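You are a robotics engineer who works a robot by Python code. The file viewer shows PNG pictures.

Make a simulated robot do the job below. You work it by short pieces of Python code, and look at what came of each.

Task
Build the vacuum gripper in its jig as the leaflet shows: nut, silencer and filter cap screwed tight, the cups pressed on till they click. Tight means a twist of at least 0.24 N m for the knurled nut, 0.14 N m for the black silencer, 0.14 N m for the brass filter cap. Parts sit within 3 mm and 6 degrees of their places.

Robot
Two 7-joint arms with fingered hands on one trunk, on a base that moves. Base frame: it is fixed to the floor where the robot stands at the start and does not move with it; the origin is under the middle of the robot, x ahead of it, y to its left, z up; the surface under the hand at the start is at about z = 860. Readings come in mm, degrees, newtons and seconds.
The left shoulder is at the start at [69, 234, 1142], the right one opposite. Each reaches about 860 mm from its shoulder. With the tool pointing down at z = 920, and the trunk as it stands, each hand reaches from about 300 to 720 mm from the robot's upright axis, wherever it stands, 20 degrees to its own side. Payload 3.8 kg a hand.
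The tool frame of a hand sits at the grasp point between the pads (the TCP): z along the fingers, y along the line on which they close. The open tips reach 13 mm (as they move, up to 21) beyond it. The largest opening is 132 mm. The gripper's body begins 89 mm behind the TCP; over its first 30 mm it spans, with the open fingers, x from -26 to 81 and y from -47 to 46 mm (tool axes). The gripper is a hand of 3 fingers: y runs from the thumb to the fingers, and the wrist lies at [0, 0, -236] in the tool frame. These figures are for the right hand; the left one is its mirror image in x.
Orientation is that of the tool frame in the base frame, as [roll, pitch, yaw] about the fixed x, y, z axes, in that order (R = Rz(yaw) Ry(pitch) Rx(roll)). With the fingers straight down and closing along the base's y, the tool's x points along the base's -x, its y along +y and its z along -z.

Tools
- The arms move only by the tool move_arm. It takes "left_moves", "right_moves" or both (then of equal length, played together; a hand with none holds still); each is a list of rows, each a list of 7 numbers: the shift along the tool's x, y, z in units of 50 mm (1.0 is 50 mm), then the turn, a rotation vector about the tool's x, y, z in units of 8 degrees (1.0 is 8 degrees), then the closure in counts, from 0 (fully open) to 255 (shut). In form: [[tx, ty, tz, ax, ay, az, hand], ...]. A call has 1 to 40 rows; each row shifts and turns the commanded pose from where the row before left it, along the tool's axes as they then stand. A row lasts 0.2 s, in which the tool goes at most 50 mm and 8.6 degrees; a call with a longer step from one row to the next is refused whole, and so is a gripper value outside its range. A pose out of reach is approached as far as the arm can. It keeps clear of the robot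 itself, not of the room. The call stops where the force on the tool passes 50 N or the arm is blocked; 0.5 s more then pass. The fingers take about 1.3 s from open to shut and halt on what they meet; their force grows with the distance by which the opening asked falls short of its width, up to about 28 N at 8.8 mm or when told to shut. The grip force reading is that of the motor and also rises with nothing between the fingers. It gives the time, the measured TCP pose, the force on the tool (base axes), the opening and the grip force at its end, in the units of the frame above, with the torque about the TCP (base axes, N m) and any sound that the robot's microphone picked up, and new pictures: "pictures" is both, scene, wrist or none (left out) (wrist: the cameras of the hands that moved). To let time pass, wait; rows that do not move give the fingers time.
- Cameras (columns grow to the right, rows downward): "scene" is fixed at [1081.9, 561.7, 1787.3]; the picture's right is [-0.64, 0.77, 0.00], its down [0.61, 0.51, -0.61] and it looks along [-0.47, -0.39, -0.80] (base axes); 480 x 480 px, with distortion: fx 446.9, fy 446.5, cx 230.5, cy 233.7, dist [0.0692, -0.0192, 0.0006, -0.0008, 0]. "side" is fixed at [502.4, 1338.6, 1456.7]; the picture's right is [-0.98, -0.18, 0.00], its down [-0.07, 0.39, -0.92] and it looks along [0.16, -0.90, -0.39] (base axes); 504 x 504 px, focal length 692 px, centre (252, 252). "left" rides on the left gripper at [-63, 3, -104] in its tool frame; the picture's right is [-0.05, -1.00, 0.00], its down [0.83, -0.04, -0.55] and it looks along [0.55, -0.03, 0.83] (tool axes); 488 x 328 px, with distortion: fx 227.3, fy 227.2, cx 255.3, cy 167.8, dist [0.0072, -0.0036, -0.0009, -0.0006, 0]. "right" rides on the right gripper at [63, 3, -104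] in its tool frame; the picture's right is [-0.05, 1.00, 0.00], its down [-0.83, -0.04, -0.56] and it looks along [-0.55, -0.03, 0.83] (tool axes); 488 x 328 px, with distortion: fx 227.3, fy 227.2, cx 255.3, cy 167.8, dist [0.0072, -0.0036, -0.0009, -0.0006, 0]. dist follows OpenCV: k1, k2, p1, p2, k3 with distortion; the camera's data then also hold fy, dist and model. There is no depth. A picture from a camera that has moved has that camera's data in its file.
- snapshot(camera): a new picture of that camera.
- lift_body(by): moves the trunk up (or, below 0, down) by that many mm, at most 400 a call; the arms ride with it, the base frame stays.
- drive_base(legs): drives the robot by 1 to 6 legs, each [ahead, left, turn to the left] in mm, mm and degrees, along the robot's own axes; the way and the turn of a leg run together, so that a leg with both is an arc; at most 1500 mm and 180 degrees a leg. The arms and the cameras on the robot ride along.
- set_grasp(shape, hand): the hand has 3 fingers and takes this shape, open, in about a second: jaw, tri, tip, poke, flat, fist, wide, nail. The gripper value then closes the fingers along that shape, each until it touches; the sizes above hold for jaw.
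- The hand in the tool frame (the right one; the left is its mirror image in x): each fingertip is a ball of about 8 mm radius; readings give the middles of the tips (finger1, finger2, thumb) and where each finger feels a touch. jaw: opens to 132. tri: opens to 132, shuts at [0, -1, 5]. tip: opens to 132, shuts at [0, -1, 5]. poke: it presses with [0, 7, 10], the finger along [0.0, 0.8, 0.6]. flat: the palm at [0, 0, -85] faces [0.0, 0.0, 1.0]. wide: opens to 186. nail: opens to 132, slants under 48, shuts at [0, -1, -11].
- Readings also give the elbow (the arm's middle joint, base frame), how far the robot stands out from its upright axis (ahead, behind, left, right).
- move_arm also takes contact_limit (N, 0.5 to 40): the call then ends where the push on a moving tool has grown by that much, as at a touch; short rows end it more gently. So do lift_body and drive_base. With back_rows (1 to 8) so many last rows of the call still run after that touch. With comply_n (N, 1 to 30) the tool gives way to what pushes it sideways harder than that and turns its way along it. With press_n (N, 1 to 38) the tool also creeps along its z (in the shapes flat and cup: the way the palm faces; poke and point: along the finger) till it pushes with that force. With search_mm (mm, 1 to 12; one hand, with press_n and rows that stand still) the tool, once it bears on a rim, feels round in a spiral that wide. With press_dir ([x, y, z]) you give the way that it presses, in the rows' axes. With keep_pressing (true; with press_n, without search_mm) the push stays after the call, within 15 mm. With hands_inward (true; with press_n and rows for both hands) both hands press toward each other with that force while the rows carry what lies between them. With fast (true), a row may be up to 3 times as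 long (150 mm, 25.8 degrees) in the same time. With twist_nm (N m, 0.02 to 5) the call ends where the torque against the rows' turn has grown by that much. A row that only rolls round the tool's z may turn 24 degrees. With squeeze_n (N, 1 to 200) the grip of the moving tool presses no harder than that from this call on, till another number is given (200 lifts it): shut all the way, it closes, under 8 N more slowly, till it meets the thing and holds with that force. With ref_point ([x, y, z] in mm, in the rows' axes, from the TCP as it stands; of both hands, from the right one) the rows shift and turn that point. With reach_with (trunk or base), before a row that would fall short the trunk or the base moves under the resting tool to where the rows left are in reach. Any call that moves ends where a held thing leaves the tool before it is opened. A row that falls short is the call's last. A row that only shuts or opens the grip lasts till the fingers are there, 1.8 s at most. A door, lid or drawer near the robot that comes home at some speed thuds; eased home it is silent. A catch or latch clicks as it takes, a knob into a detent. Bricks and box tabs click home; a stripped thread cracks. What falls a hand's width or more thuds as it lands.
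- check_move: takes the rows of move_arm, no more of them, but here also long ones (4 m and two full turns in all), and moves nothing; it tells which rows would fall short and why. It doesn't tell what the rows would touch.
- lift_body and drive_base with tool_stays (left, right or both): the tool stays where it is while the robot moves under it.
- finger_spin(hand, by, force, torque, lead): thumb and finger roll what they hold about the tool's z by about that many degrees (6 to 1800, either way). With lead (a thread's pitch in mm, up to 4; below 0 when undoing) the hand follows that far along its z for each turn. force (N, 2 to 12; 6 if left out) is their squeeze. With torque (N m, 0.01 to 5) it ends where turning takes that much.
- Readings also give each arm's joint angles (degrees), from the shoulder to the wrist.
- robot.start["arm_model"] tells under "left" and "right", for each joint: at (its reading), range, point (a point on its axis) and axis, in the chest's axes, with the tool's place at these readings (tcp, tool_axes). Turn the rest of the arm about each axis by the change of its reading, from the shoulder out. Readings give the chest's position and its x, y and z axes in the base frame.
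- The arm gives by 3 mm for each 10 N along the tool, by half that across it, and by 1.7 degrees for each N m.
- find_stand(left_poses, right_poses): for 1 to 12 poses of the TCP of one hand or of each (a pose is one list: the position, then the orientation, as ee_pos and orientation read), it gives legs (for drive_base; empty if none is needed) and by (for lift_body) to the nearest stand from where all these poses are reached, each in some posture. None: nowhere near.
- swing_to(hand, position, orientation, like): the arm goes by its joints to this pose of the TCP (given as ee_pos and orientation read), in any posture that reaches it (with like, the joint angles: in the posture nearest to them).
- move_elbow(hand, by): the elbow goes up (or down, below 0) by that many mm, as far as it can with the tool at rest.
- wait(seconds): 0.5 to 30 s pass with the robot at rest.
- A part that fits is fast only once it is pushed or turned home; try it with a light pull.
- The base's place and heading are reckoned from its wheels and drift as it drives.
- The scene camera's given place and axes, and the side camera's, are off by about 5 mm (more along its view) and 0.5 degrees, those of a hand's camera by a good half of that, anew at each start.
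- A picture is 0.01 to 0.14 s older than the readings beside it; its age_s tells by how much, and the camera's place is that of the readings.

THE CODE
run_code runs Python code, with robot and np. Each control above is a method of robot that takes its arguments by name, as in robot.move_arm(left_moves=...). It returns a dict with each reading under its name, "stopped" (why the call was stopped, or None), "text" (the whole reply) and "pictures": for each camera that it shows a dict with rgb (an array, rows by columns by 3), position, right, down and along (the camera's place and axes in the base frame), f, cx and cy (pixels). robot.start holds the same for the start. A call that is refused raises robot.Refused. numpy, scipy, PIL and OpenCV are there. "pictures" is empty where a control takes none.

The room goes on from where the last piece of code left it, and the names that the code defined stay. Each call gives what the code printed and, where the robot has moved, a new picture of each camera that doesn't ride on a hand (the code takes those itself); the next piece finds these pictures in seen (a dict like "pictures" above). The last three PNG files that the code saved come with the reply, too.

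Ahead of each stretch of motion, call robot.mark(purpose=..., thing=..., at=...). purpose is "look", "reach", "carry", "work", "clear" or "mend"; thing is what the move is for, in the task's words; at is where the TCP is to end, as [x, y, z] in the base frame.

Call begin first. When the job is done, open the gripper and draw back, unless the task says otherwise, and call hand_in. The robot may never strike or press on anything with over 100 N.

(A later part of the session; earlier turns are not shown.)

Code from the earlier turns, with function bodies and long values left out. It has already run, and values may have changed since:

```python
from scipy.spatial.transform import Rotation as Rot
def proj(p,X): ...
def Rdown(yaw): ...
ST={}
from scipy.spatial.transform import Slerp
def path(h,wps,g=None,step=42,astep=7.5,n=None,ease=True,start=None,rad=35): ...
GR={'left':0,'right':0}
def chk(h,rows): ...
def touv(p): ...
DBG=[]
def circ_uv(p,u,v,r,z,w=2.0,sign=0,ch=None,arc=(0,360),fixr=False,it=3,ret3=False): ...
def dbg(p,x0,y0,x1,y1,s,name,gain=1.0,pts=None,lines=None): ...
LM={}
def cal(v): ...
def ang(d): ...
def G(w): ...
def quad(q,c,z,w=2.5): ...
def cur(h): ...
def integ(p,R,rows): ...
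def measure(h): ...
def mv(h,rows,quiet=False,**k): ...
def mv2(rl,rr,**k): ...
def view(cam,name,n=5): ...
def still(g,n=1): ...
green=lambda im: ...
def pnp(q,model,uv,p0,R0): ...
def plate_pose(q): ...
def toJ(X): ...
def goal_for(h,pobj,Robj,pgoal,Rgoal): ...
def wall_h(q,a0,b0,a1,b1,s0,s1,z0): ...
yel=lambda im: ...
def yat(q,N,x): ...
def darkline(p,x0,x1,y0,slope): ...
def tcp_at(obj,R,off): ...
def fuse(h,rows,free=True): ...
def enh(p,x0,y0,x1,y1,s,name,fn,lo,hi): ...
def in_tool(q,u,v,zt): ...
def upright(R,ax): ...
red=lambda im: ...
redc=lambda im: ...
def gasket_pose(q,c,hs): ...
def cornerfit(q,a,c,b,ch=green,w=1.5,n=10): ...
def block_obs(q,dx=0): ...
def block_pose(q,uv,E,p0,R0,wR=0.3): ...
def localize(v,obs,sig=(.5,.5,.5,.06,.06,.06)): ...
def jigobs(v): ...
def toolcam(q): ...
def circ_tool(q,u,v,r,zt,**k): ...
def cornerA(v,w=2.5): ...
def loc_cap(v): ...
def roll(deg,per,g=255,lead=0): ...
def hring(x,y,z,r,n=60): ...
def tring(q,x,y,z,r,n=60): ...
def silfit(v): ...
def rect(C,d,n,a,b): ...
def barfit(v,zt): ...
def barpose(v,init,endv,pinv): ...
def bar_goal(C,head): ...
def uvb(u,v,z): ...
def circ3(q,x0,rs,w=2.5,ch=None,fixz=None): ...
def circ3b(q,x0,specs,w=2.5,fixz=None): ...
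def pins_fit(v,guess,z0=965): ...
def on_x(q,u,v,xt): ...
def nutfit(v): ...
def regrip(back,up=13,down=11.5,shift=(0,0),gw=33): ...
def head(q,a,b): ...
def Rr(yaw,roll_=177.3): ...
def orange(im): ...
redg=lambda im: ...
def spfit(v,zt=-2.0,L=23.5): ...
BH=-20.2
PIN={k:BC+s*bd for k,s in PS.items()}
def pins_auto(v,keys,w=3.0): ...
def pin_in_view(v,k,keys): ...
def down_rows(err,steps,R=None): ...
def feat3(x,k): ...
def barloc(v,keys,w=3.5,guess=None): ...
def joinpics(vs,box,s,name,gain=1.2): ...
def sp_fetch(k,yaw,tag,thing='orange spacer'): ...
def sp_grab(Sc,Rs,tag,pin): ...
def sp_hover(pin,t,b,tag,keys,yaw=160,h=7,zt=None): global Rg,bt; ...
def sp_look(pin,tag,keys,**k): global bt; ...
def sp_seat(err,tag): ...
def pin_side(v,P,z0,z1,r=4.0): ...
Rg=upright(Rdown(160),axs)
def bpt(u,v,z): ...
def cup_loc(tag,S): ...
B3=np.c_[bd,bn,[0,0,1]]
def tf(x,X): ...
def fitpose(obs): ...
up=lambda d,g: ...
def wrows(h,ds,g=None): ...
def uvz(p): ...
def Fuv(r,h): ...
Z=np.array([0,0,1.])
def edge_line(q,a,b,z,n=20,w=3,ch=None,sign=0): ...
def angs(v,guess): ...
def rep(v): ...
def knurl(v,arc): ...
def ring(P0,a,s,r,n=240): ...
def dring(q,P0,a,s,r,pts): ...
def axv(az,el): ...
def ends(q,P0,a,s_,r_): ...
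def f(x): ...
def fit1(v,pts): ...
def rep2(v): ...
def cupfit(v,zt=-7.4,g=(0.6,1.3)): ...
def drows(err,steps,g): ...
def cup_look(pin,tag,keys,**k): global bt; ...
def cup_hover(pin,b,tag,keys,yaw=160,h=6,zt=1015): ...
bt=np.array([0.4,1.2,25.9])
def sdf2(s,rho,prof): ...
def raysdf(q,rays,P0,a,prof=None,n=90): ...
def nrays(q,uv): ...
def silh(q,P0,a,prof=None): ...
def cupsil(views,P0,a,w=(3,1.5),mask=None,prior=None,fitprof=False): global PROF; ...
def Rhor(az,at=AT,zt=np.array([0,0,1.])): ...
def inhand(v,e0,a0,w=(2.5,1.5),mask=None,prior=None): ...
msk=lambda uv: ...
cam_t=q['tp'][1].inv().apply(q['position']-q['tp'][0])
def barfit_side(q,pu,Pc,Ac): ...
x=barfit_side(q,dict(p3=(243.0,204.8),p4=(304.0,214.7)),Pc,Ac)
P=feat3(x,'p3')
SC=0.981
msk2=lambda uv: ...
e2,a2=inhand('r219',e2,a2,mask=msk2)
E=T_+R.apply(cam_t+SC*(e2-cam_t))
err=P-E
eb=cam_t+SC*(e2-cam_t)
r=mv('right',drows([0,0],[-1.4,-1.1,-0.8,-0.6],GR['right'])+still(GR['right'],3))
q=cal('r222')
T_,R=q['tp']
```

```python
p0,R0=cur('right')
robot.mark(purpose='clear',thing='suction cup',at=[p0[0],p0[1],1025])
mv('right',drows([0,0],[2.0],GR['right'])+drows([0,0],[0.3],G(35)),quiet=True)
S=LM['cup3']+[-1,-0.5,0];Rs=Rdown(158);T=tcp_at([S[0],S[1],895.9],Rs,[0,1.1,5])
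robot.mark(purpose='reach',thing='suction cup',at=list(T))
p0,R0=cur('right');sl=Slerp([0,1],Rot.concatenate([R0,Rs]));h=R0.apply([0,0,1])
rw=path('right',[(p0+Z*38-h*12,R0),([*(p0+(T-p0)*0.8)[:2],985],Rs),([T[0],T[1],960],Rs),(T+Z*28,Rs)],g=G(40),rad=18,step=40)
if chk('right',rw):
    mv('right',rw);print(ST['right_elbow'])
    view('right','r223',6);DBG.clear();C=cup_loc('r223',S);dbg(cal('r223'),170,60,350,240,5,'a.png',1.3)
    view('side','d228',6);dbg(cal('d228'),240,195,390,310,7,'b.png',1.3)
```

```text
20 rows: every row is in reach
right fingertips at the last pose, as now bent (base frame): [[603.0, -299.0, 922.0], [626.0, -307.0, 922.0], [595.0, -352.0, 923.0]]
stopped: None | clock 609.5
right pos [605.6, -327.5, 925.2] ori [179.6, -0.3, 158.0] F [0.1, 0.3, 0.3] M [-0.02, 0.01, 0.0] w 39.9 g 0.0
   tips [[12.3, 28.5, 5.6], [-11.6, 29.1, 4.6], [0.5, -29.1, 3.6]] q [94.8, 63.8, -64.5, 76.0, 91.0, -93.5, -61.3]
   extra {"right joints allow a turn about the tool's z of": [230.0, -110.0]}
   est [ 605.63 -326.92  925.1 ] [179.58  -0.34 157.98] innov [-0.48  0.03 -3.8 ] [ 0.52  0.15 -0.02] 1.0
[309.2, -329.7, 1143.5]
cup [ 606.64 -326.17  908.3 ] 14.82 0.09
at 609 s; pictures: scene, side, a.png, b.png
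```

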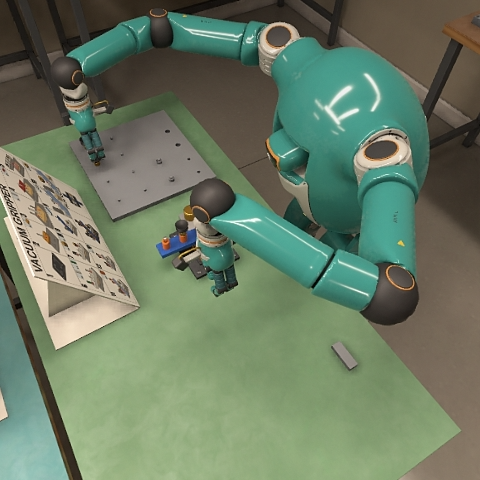

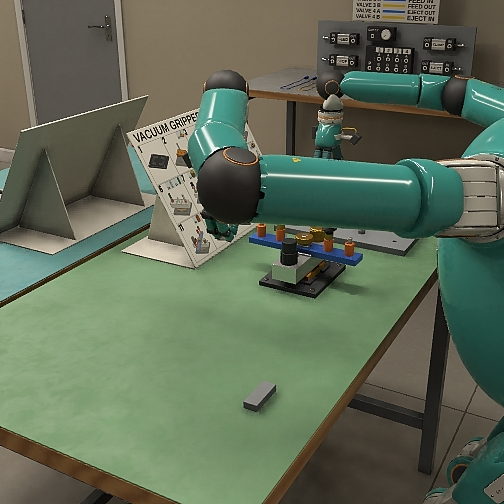

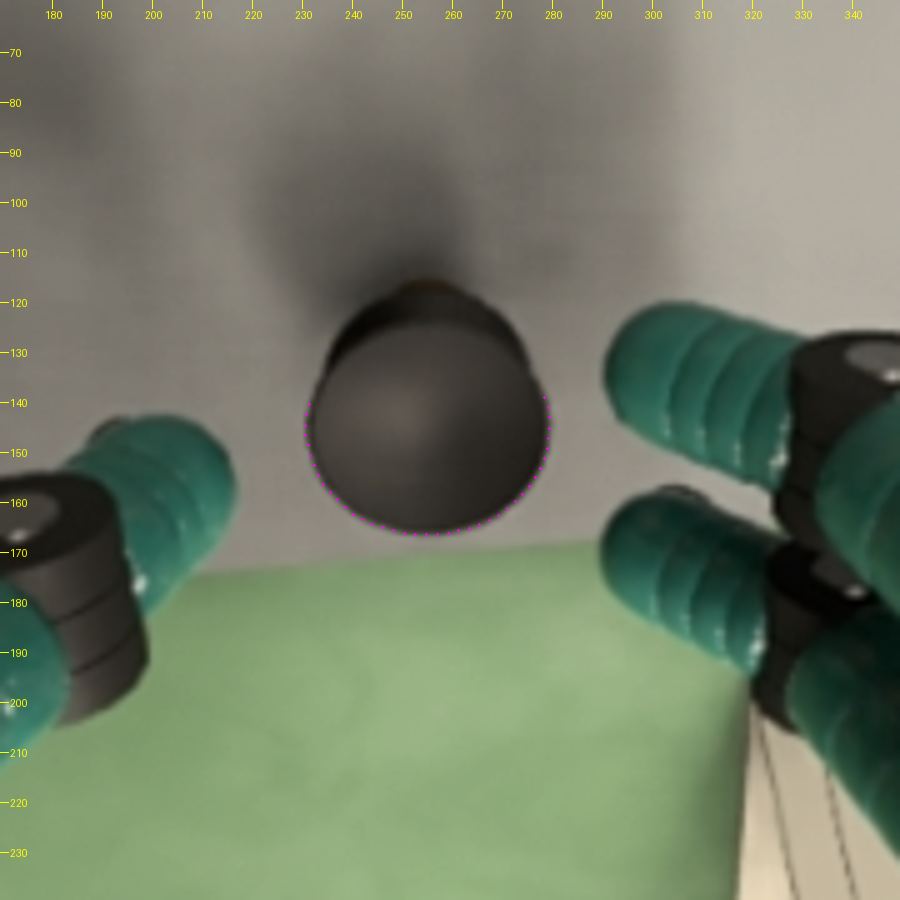

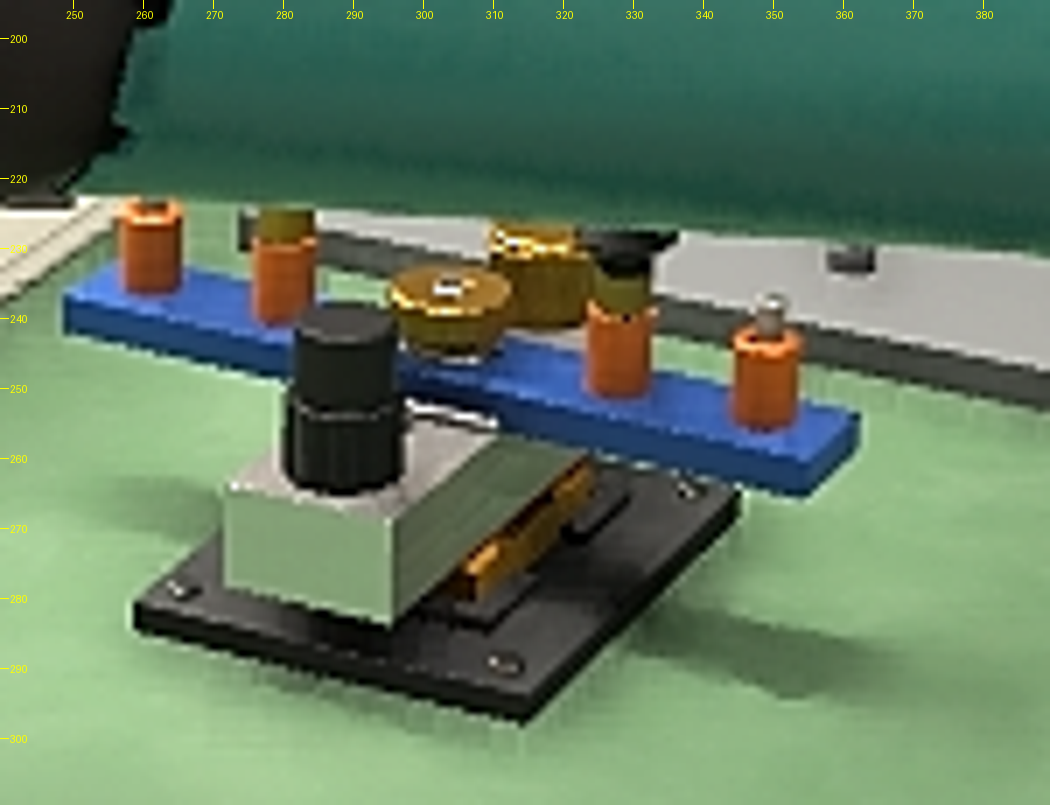

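```python
def cup_grab(C,Rs,tag,pin):
    T=tcp_at([C[0],C[1],895.9],Rs,[0.3,1.1,5])
    mv('right',path('right',[(T+Z*14,Rs),(T,Rs)],n=4,rad=3),quiet=True)
    view('right',tag+'a',4);q=cal(tag+'a');c2=cup_loc(tag+'a',C);o=q['tp'][1].inv().apply(c2-q['tp'][0]);print('cup in tool',o.round(1))
    e=np.array([o[0]-0.3,o[1]-1.1]);e=e if np.linalg.norm(e)>0.7 else e*0
    r=mv('right',[[e[0]/50,e[1]/50,0,0,0,0,G(30)]]+still(G(19),2),squeeze_n=7)
    tt=r.get('right_touch')
    if not(tt and all(t is not None for t in tt) and abs(r['right_ft_force'][2])<2.5): print('no good grip');return None
    robot.mark(purpose='carry',thing='suction cup',at=[PIN[pin][0],PIN[pin][1],980])
    p0,R0=cur('right');mv('right',path('right',[(p0+Z*20,R0)],n=3),quiet=True)
    view('right',tag,6);DBG.clear();res=cupfit(tag,zt=o[2]);dbg(cal(tag),200,100,320,210,8,'a.png',1.8);return res
res=cup_grab(C,Rs,'r224','p1')
```

```text
cup [ 606.74 -325.69  908.3 ] 14.88 0.11
cup in tool [ 0.2  1.5 -6.6]
stopped: None | clock 612.0
right pos [606.0, -327.4, 903.0] ori [179.9, 0.0, 158.0] F [0.3, -0.1, 0.3] M [-0.02, 0.0, -0.02] w 24.1 g 5.2
   tips [[11.8, 20.1, 4.4], [-11.1, 20.9, 4.7], [-0.1, -18.0, 4.4]] q [93.5, 63.7, -66.6, 76.6, 90.5, -90.0, -61.0]
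   extra {'left_mean force': [-0.11, 0.11, -0.06], 'right_mean force': [0.1, 0.07, 0.03], 'right_touch': [[6.6, 14.1, 4.7], [-8.1, 15.3, 4.4], [-1.5, -11.1, 3.6]], "right joints allow a turn about the tool's z of": [230.0, -110.0]}
   est [ 606.32 -327.18  901.95] [179.92   0.04 157.94] innov [-0.11 -0.05  0.83] [ 0.03 -0.05 -0.05] 0.35
r224 lip [-0.49  2.44 -6.64] 0.13 bellows [-0.42  2.55  6.66] 0.1 sleeve [-0.39  1.76 26.66] 0.08
at 613 s; pictures: scene, side, a.png
```

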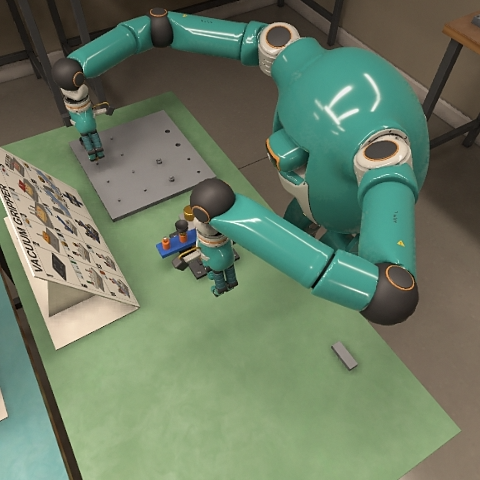

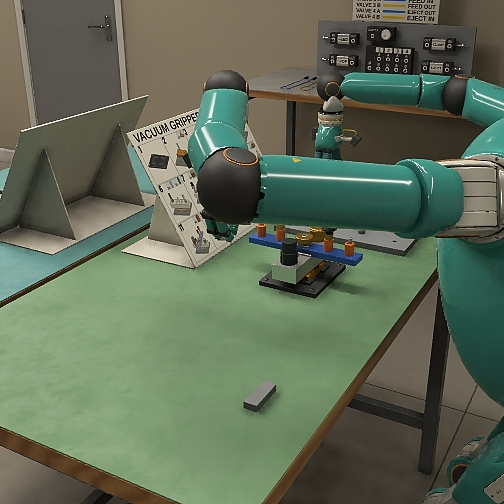

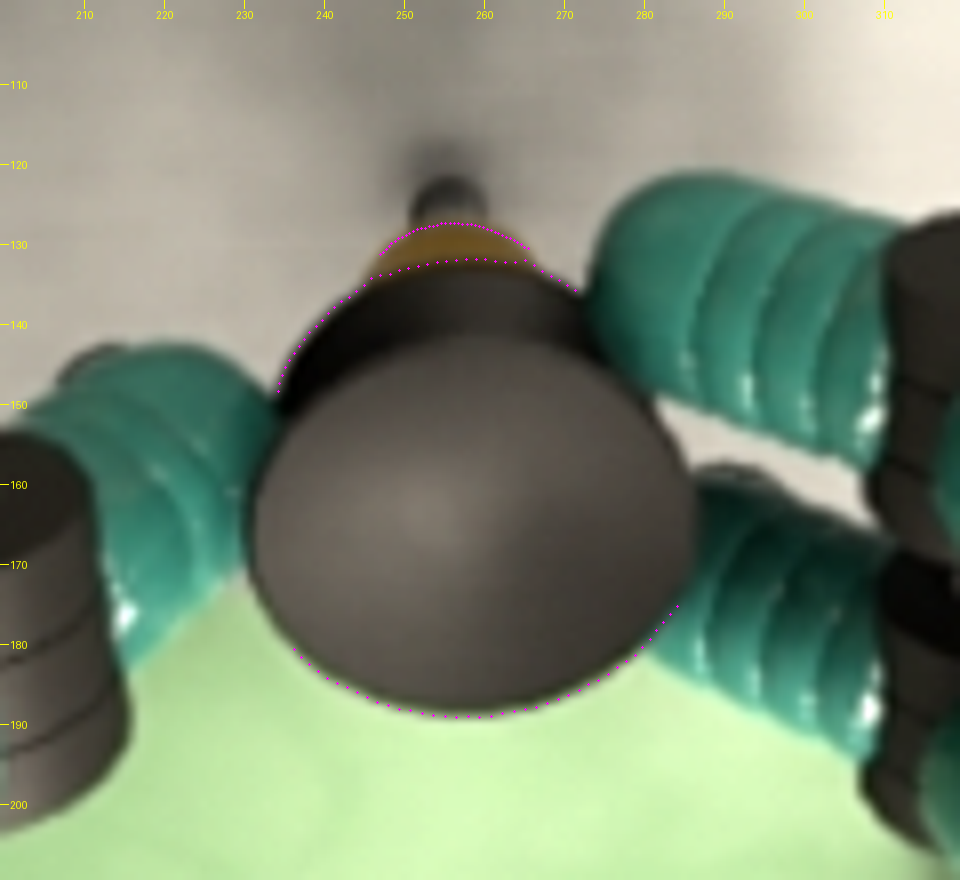

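```python
def cup_hover2(pin,res,tag,yaw=160,h=31):
    global bt,Rg
    t,m,b=res;bt=b+[0.45,0,0];axs=bt-(t-[0.1,0,0]);axs/=np.linalg.norm(axs);Rg=upright(Rdown(yaw),axs)
    Pp=PIN[pin]+[-0.5,0.5,0]
    T=tcp_at(Pp+[0,0,h],Rg,bt);p0,R0=cur('right');d=(T-p0)*[1,1,0];L=np.linalg.norm(d);d/=L
    rw=path('right',[([*(p0+d*25)[:2],980],R0),([*(T-d*150)[:2],1036],Rg),([*(T-d*12)[:2],1036],Rg),(T,Rg)],rad=22,step=38)
    if not chk('right',rw): return
    mv('right',rw);view('right',tag,8);q=cal(tag);DBG.clear()
    dbg(q,205,60,305,200,7,'b.png',1.4,pts=[proj(q,Pp)[0]],lines=[proj(q,hring(Pp[0],Pp[1],930.2,8.9)),proj(q,hring(Pp[0],Pp[1],954,8.9)),proj(q,tring(q,*b,7.6))])
    dbg(q,190,20,320,290,4,'a.png',1.4,pts=[proj(q,PIN[k_])[0] for k_ in PIN])
cup_hover2('p1',res,'r225')
```

```text
15 rows: every row is in reach
right fingertips at the last pose, as now bent (base frame): [[524.0, 147.0, 1018.0], [547.0, 140.0, 1018.0], [522.0, 108.0, 1019.0]]
stopped: None | clock 616.5
right pos [528.8, 125.5, 1021.9] ori [179.1, 1.4, 160.0] F [0.0, 0.6, 0.4] M [0.01, 0.02, 0.01] w 22.2 g 6.1
   tips [[12.0, 18.7, 5.1], [-12.2, 20.0, 4.8], [0.1, -17.3, 3.7]] q [120.1, 28.2, -64.6, 109.8, 103.8, -95.5, 12.7]
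   extra {'right_touch': [[7.9, 14.3, 4.7], [-8.9, 15.2, 4.4], [-1.4, -12.0, 4.1]], "right joints allow a turn about the tool's z of": [190.0, -180.0]}
   est [ 528.44  125.47 1021.9 ] [179.09   1.33 160.  ] innov [ 0.03  0.95 -1.57] [-0.36 -0.12  0.01] 0.9
at 616 s; pictures: scene, side, b.png, a.png
```

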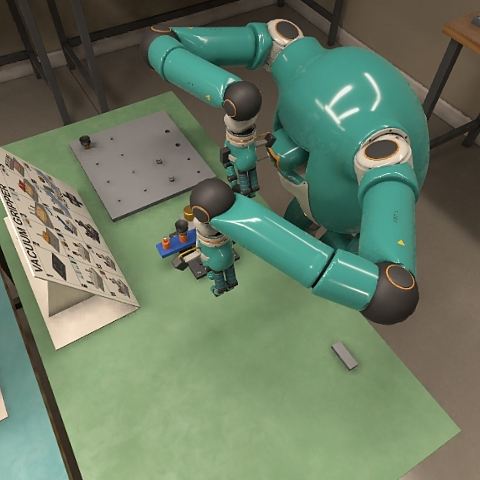

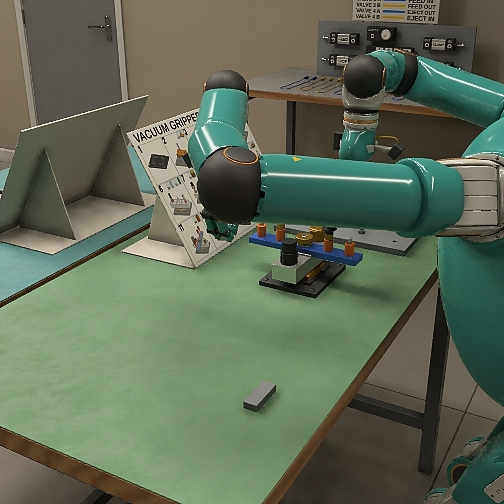

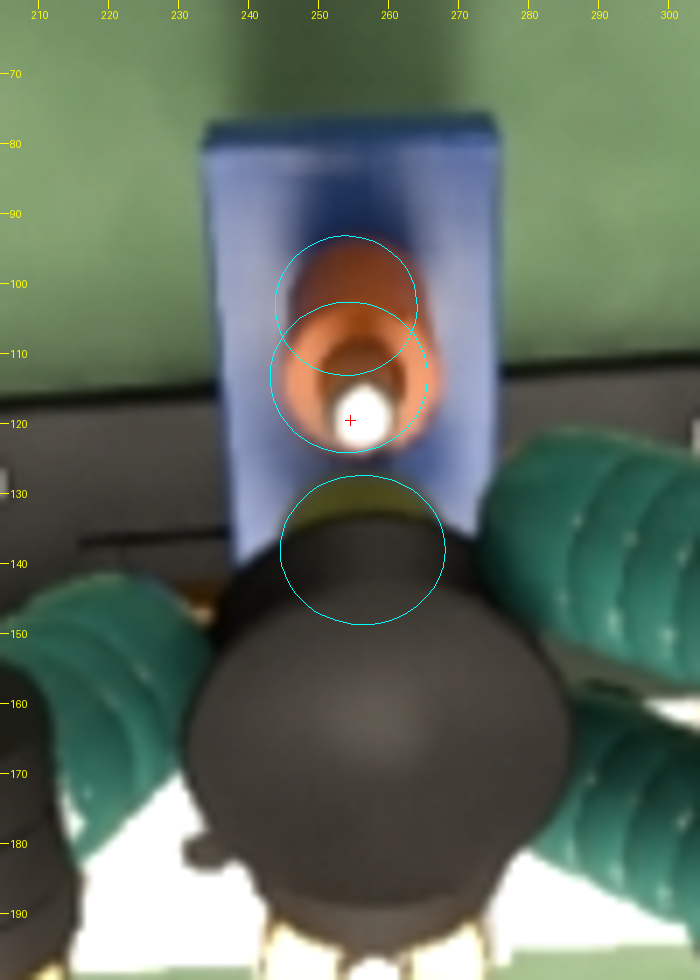

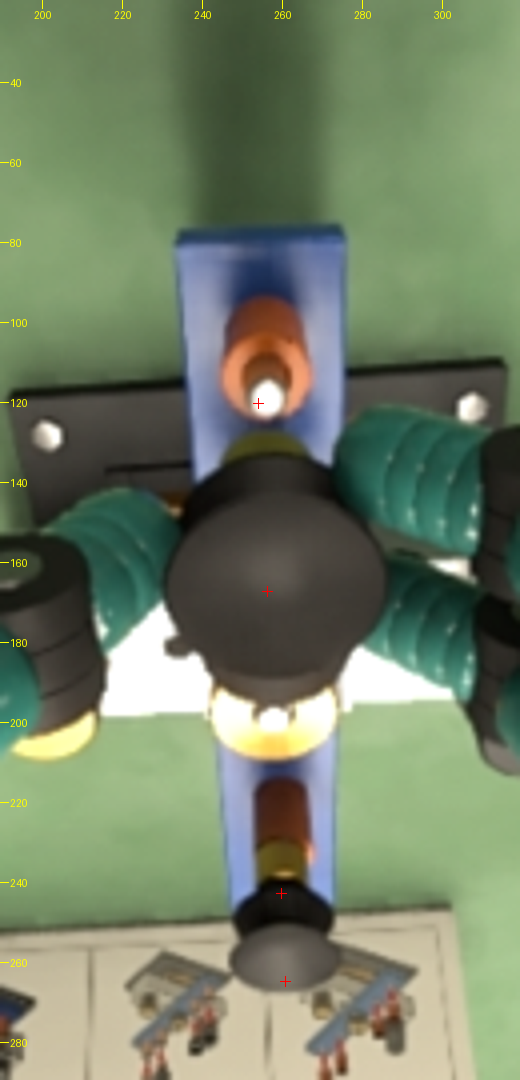

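```python
def spacer_ref(v,Pg):
    q=cal(v)
    u=proj(q,[Pg[0],Pg[1],930.2])[0];hd=BH+180
    b=circ_uv(q,u[0],u[1],8.7,930.2,w=3,arc=(hd-80,hd+80),fixr=True,ch=yel,sign=-1,ret3=True);return b[0]
def pin_first(v,Pg,uv=None):
    q=cal(v);u=proj(q,Pg)[0] if uv is None else uv
    P=circ_uv(q,u[0],u[1],3.2,965.5,w=3,sign=-1,ret3=True)[0];S=spacer_ref(v,P);off=(P-S)*[1,1,0]
    T_,R=q['tp'];err=P-T_-R.apply(bt);print('pin',uvz(P),'pin - spacer',(B3.T@off).round(2),'err',(B3.T@err).round(2));return P,off,err
def pin_second(v,P,off,res):
    view('right',v,8);q=cal(v);DBG.clear();S=spacer_ref(v,P);P2=S+off;P2[2]=P[2];T_,R=q['tp'];err=P2-T_-R.apply(bt);print('pin',uvz(P2),'err',(B3.T@err).round(2))
    dbg(q,215,70,300,195,8,'b.png',1.5,lines=[proj(q,hring(S[0],S[1],954,8.7)),proj(q,tring(q,*res[2],7.6)),proj(q,tring(q,*res[0],14.85))]);return err
DBG.clear();P,off,err=pin_first('r225',PIN['p1'],(256.1,119))
dbg(cal('r225'),230,80,285,135,14,'a.png',1.4)
h=-err[2]-3
mv('right',drows(err,[h*.3,h*.4,h*.22,h*.08],GR['right']),quiet=True)
err=pin_second('r226',P,off,res)
```

```text
pin [-95.4   1.7 965.5] pin - spacer [-0.45 -0.29  0.  ] err [  0.18   0.68 -29.78]
pin [-95.4   1.  965.5] err [ 0.42 -0.97 -3.1 ]
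at 618 s; pictures: scene, side, a.png, b.png
```

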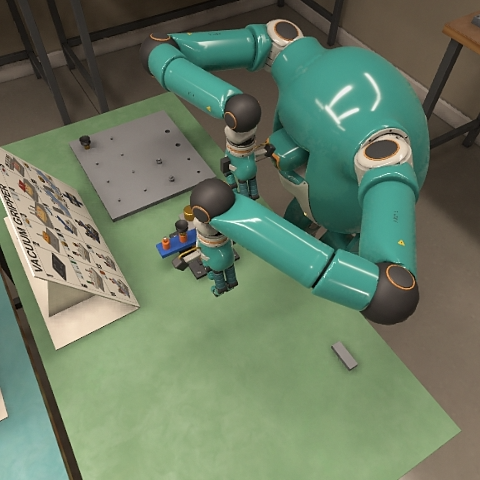

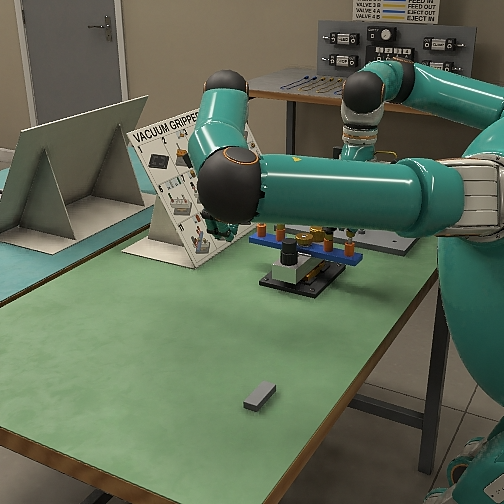

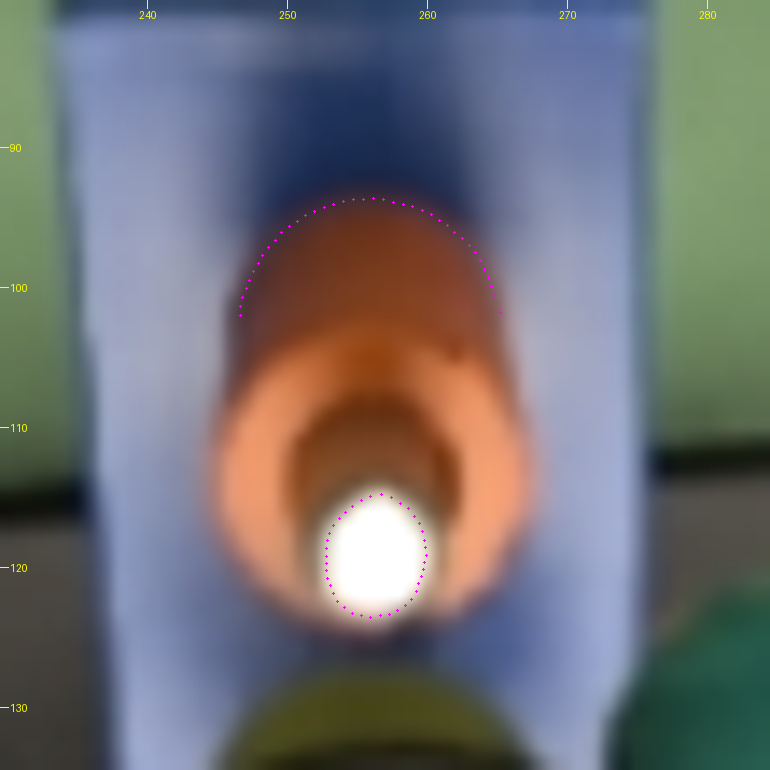

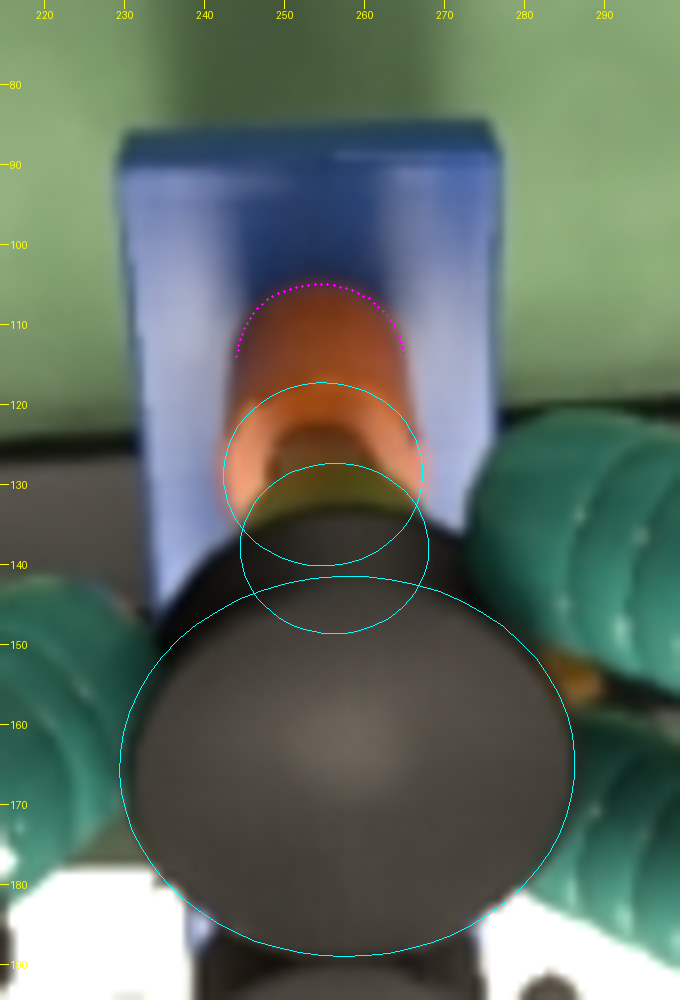

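```python
def sleeve_z(): T_,R=cur('right');return round((T_+R.apply(bt))[2],1)
def cup_on(err):
    h=-err[2]
    r=mv('right',drows(err,[h*.25,h*.55,h*.2+.4,1,1.2,1.8,2.2,2.2],GR['right']),contact_limit=2.0,quiet=True)
    print(Fuv(r,'right')[0],'sleeve z',sleeve_z(),r.get('heard'),r['stopped']);return r['stopped'] is None and sleeve_z()<959
def cup_press():
    robot.mark(purpose='work',thing='suction cup: press on till it clicks',at=list(cur('right')[0]-Z*(sleeve_z()-953)))
    z0=sleeve_z();steps=[[max(z0-954.2,0.5)/2]*2]+[[0.8]]*6
    for st in steps:
        r=mv('right',drows([0,0],st,GR['right']),quiet=True)
        print(Fuv(r,'right')[0],'sleeve z',sleeve_z(),r.get('heard'),r['stopped'])
        if r.get('heard') or r['right_ft_force'][2]>5.5 or sleeve_z()<951.3: break
    return r
if cup_on(err): r=cup_press()
view('right','r227',4);q=cal('r227');DBG.clear()
dbg(q,215,70,300,195,8,'b.png',1.5,lines=[proj(q,tring(q,*res[2],7.6)),proj(q,tring(q,*res[0],14.85))])
view('side','d229',6);joinpics(['d228','d229'],(290,215,370,290),7,'a.png',1.4)
```

```text
[-0.4 -0.   0.8] sleeve z 957.6 None None
[-0.9 -0.   1.7] sleeve z 954.5 None None
[-0.4 -1.1  2.8] sleeve z 954.0 None None
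[-0.6 -0.5  3.8] sleeve z 953.5 snap None
at 621 s; pictures: scene, side, b.png, a.png
```

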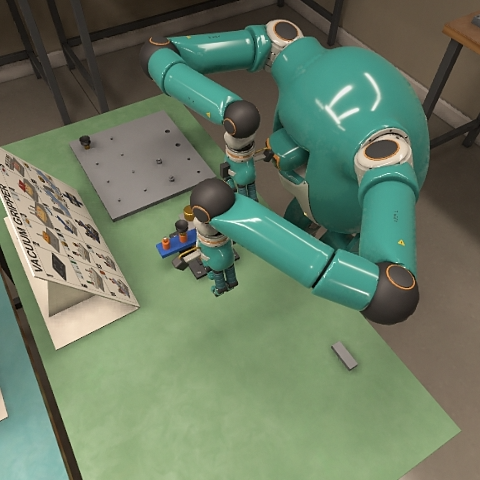

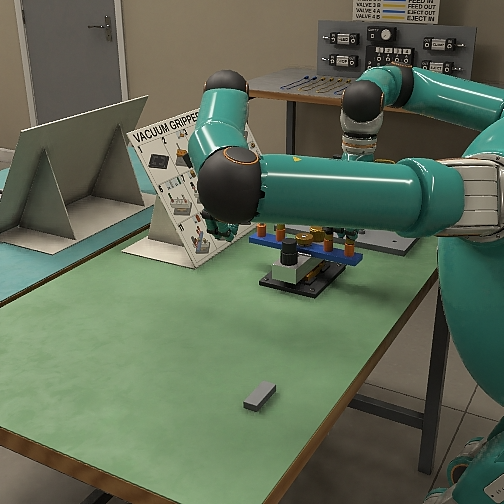

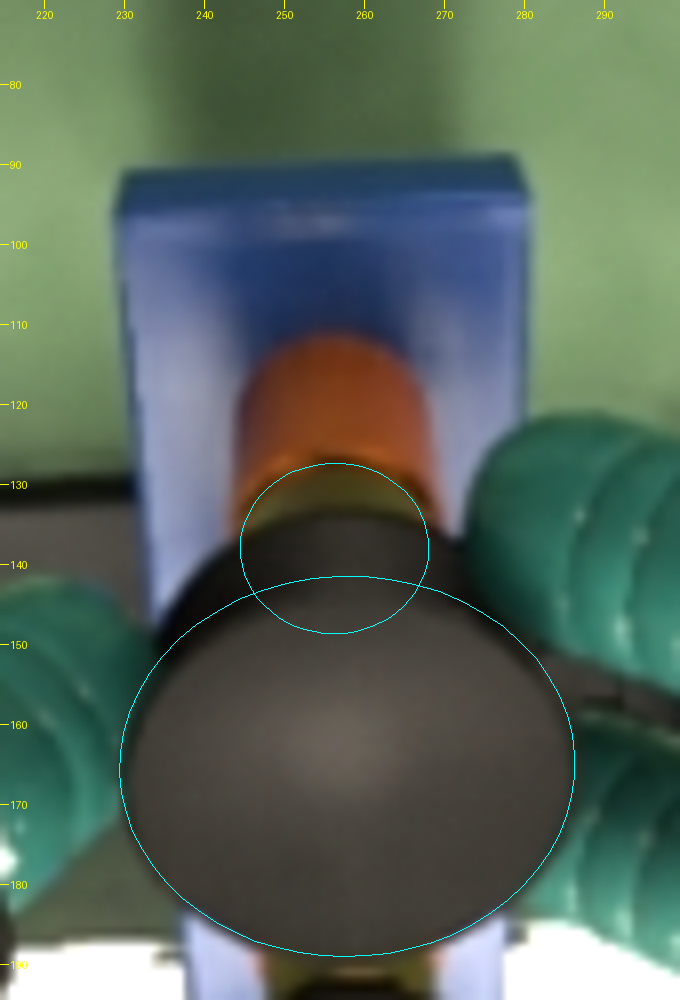

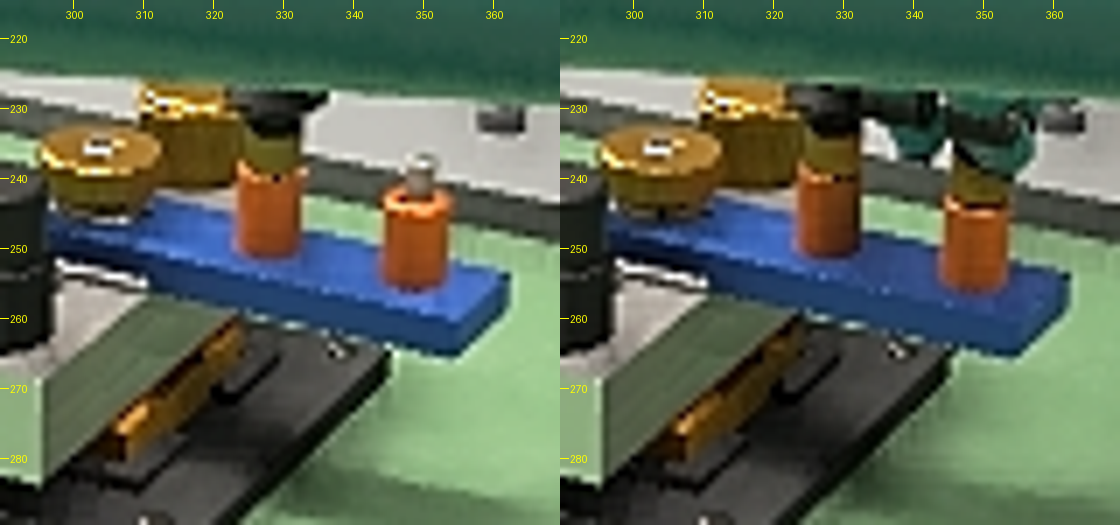

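```python
def cup_pull():
    robot.mark(purpose='work',thing='suction cup: light pull to check',at=list(cur('right')[0]+Z*2))
    r=mv('right',drows([0,0],[-1.4,-1.1,-0.8,-0.5],GR['right'])+still(GR['right'],3),quiet=True);print(r['right_mean force'],r['right_ft_force'],sleeve_z(),r.get('heard'))
    if r['right_mean force'][2]>-1.5:
        r=mv('right',drows([0,0],[-0.6,-0.5],GR['right'])+still(GR['right'],3),quiet=True);print(r['right_mean force'],r['right_ft_force'],sleeve_z(),r.get('heard'))
    return r
r=cup_pull()
view('side','d230',6);DBG.clear();joinpics(['d229','d230'],(290,215,370,290),7,'a.png',1.4)
```

```text
[0.14, 0.07, -3.76] [0.0, 0.3, -4.7] 954.5 None
at 622 s; pictures: scene, side, a.png
```

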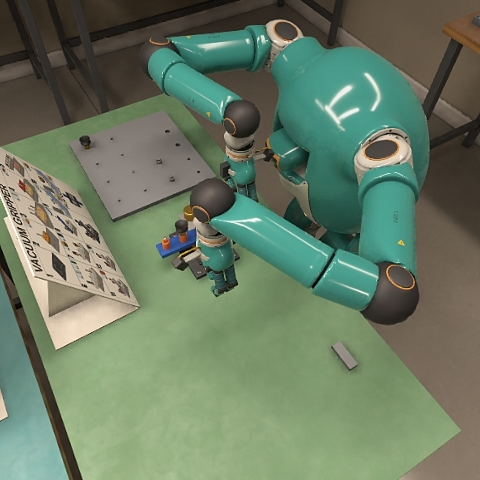

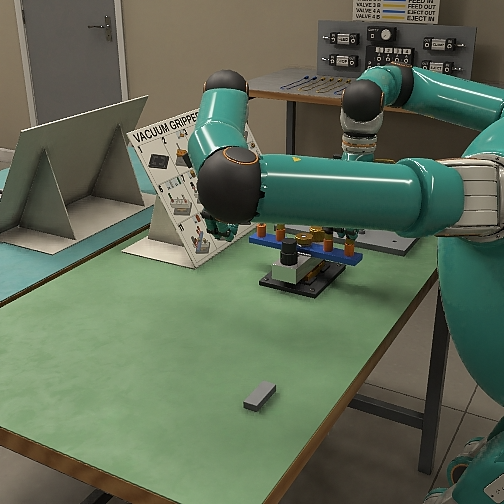

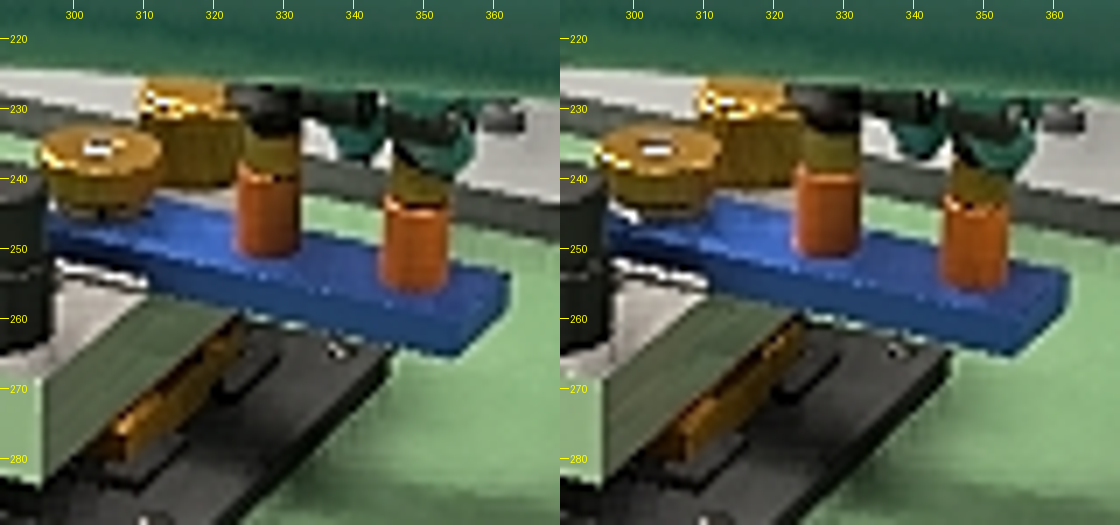

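```python
p0,R0=cur('right')
robot.mark(purpose='clear',thing='suction cup',at=[p0[0],p0[1],1020])
mv('right',drows([0,0],[1.5],G(36)),quiet=True)
S=LM['cup4']+[-1,-0.5,0];Rs=Rdown(156);T=tcp_at([S[0],S[1],895.9],Rs,[0,1.1,5])
robot.mark(purpose='reach',thing='suction cup',at=list(T))
p0,R0=cur('right');d=(T-p0)*[1,1,0];d/=np.linalg.norm(d)
rw=path('right',[([p0[0],p0[1],1022],R0),([*(p0+d*110)[:2],1018],Rdown(159)),([T[0],T[1],965],Rs),(T+Z*29,Rs)],g=G(40),rad=20)
if chk('right',rw):
    mv('right',rw)
    view('right','r228',6);DBG.clear();C=cup_loc('r228',S);dbg(cal('r228'),170,60,350,240,5,'b.png',1.3)
    if np.linalg.norm((C-S)[:2])<3: res=cup_grab(C,Rs,'r229','p4')
```

```text
16 rows: every row is in reach
right fingertips at the last pose, as now bent (base frame): [[577.0, -376.0, 925.0], [600.0, -385.0, 925.0], [569.0, -425.0, 926.0]]
stopped: None | clock 626.9
right pos [578.7, -402.7, 930.7] ori [-179.9, 0.0, 156.1] F [0.7, -0.1, -0.6] M [0.01, 0.0, -0.01] w 40.2 g 0.0
   tips [[12.1, 28.0, 4.7], [-12.0, 27.9, 5.0], [0.3, -30.2, 3.6]] q [93.5, 67.9, -64.1, 67.4, 90.9, -93.3, -72.1]
   extra {"right joints allow a turn about the tool's z of": [240.0, -100.0]}
   est [ 579.05 -402.56  930.81] [-179.96    0.01  156.08] innov [-0.88 -0.19  1.01] [-0.05  0.01  0.09] 0.9
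cup [ 580.81 -401.64  908.3 ] 14.88 0.01
cup [ 580.84 -401.    908.3 ] 14.93 0.03
cup in tool [ 0.6  2.2 -7.9]
stopped: None | clock 629.6
right pos [580.8, -402.9, 899.8] ori [179.9, -0.1, 155.9] F [-0.3, 0.2, -0.9] M [0.04, 0.03, 0.0] w 23.8 g 5.0
   tips [[11.6, 19.6, 4.2], [-12.0, 18.3, 5.2], [-0.1, -19.9, 3.7]] q [91.8, 67.4, -66.4, 67.6, 91.2, -89.4, -72.0]
   extra {'left_mean force': [-0.03, -0.03, 0.33], 'right_mean force': [0.0, 0.25, -0.28], 'right_touch': [[7.0, 12.4, 3.4], [-8.2, 14.3, 4.8], [-1.4, -13.7, 3.7]], "right joints allow a turn about the tool's z of": [240.0, -100.0]}
   est [ 580.44 -402.31  900.22] [179.94  -0.04 155.99] innov [-0.65 -0.54 -0.48] [0.02 0.03 0.03] 0.35
r229 lip [-0.44  1.19 -7.91] 0.02 bellows [-0.18  1.38  5.39] 0.11 sleeve [-0.47  0.81 25.39] 0.09
at 631 s; pictures: scene, side, b.png, a.png
```

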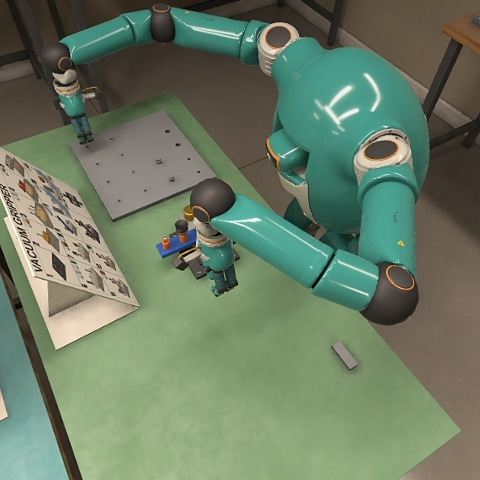

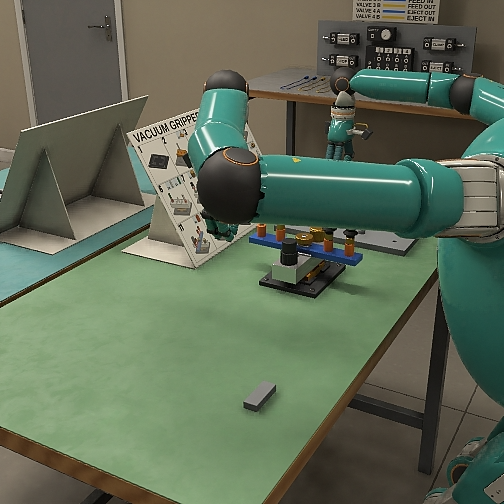

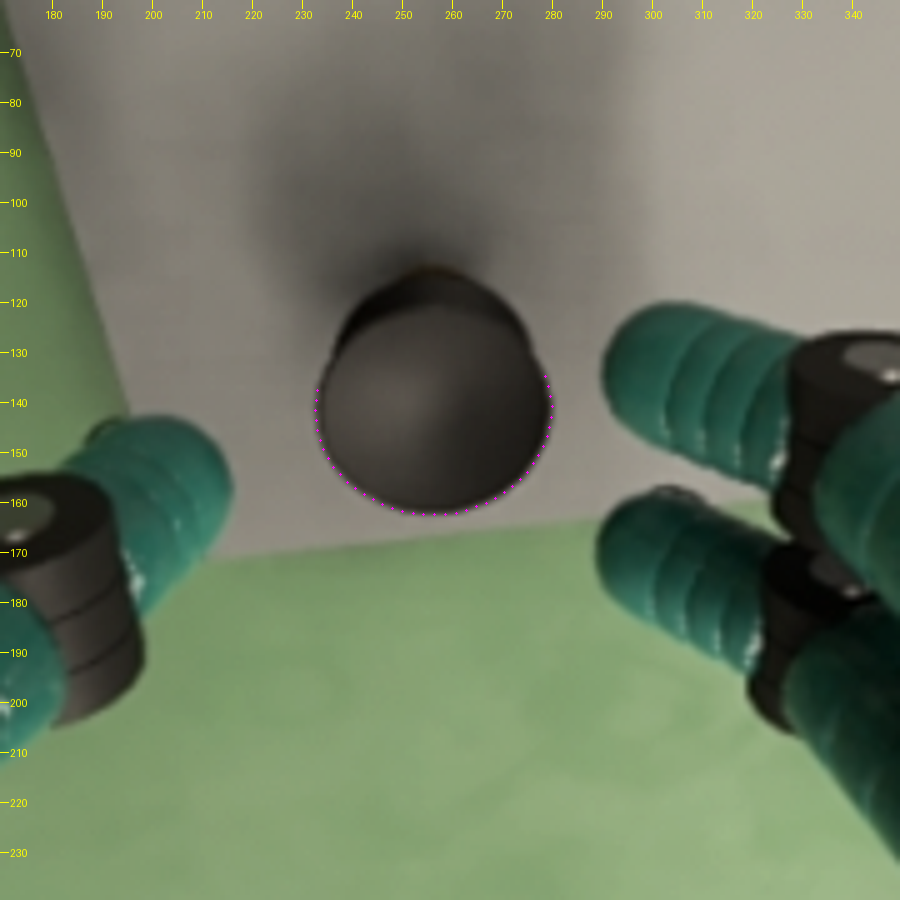

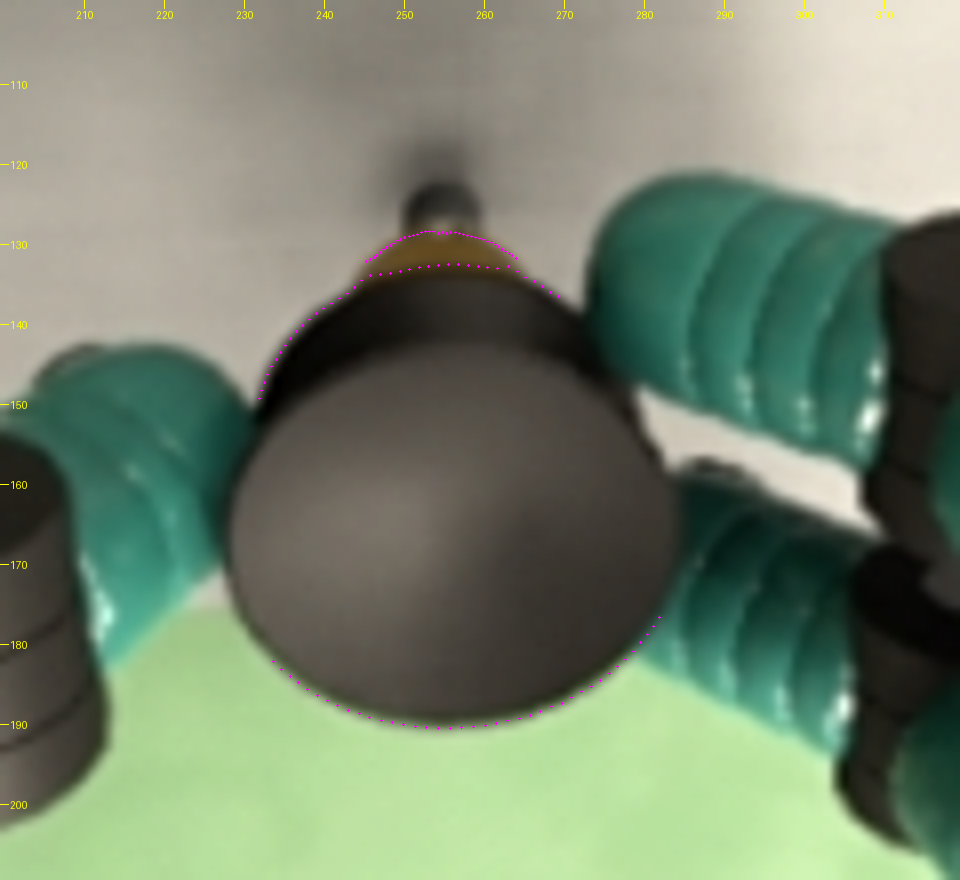

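```python
cup_hover2('p4',res,'r230')
```

```text
15 rows: every row is in reach
right fingertips at the last pose, as now bent (base frame): [[704.0, 82.0, 1018.0], [727.0, 74.0, 1018.0], [702.0, 42.0, 1018.0]]
stopped: None | clock 633.9
right pos [707.0, 61.6, 1022.4] ori [179.5, 0.9, 159.6] F [-0.3, 0.7, 0.4] M [0.02, -0.01, -0.01] w 23.7 g 4.9
   tips [[11.7, 19.3, 5.0], [-12.0, 18.3, 5.2], [-0.1, -19.9, 3.7]] q [119.9, 19.8, -66.9, 64.6, 95.2, -99.7, -24.8]
   extra {'right_touch': [[7.9, 13.1, 4.9], [-8.6, 12.7, 5.1], [-1.1, -13.3, 4.3]], "right joints allow a turn about the tool's z of": [200.0, -140.0]}
   est [ 707.5    61.56 1022.3 ] [179.45   0.86 159.61] innov [0.78 1.43 0.25] [-0.09  0.08 -0.43] 0.9
at 634 s; pictures: scene, side, b.png, a.png
```

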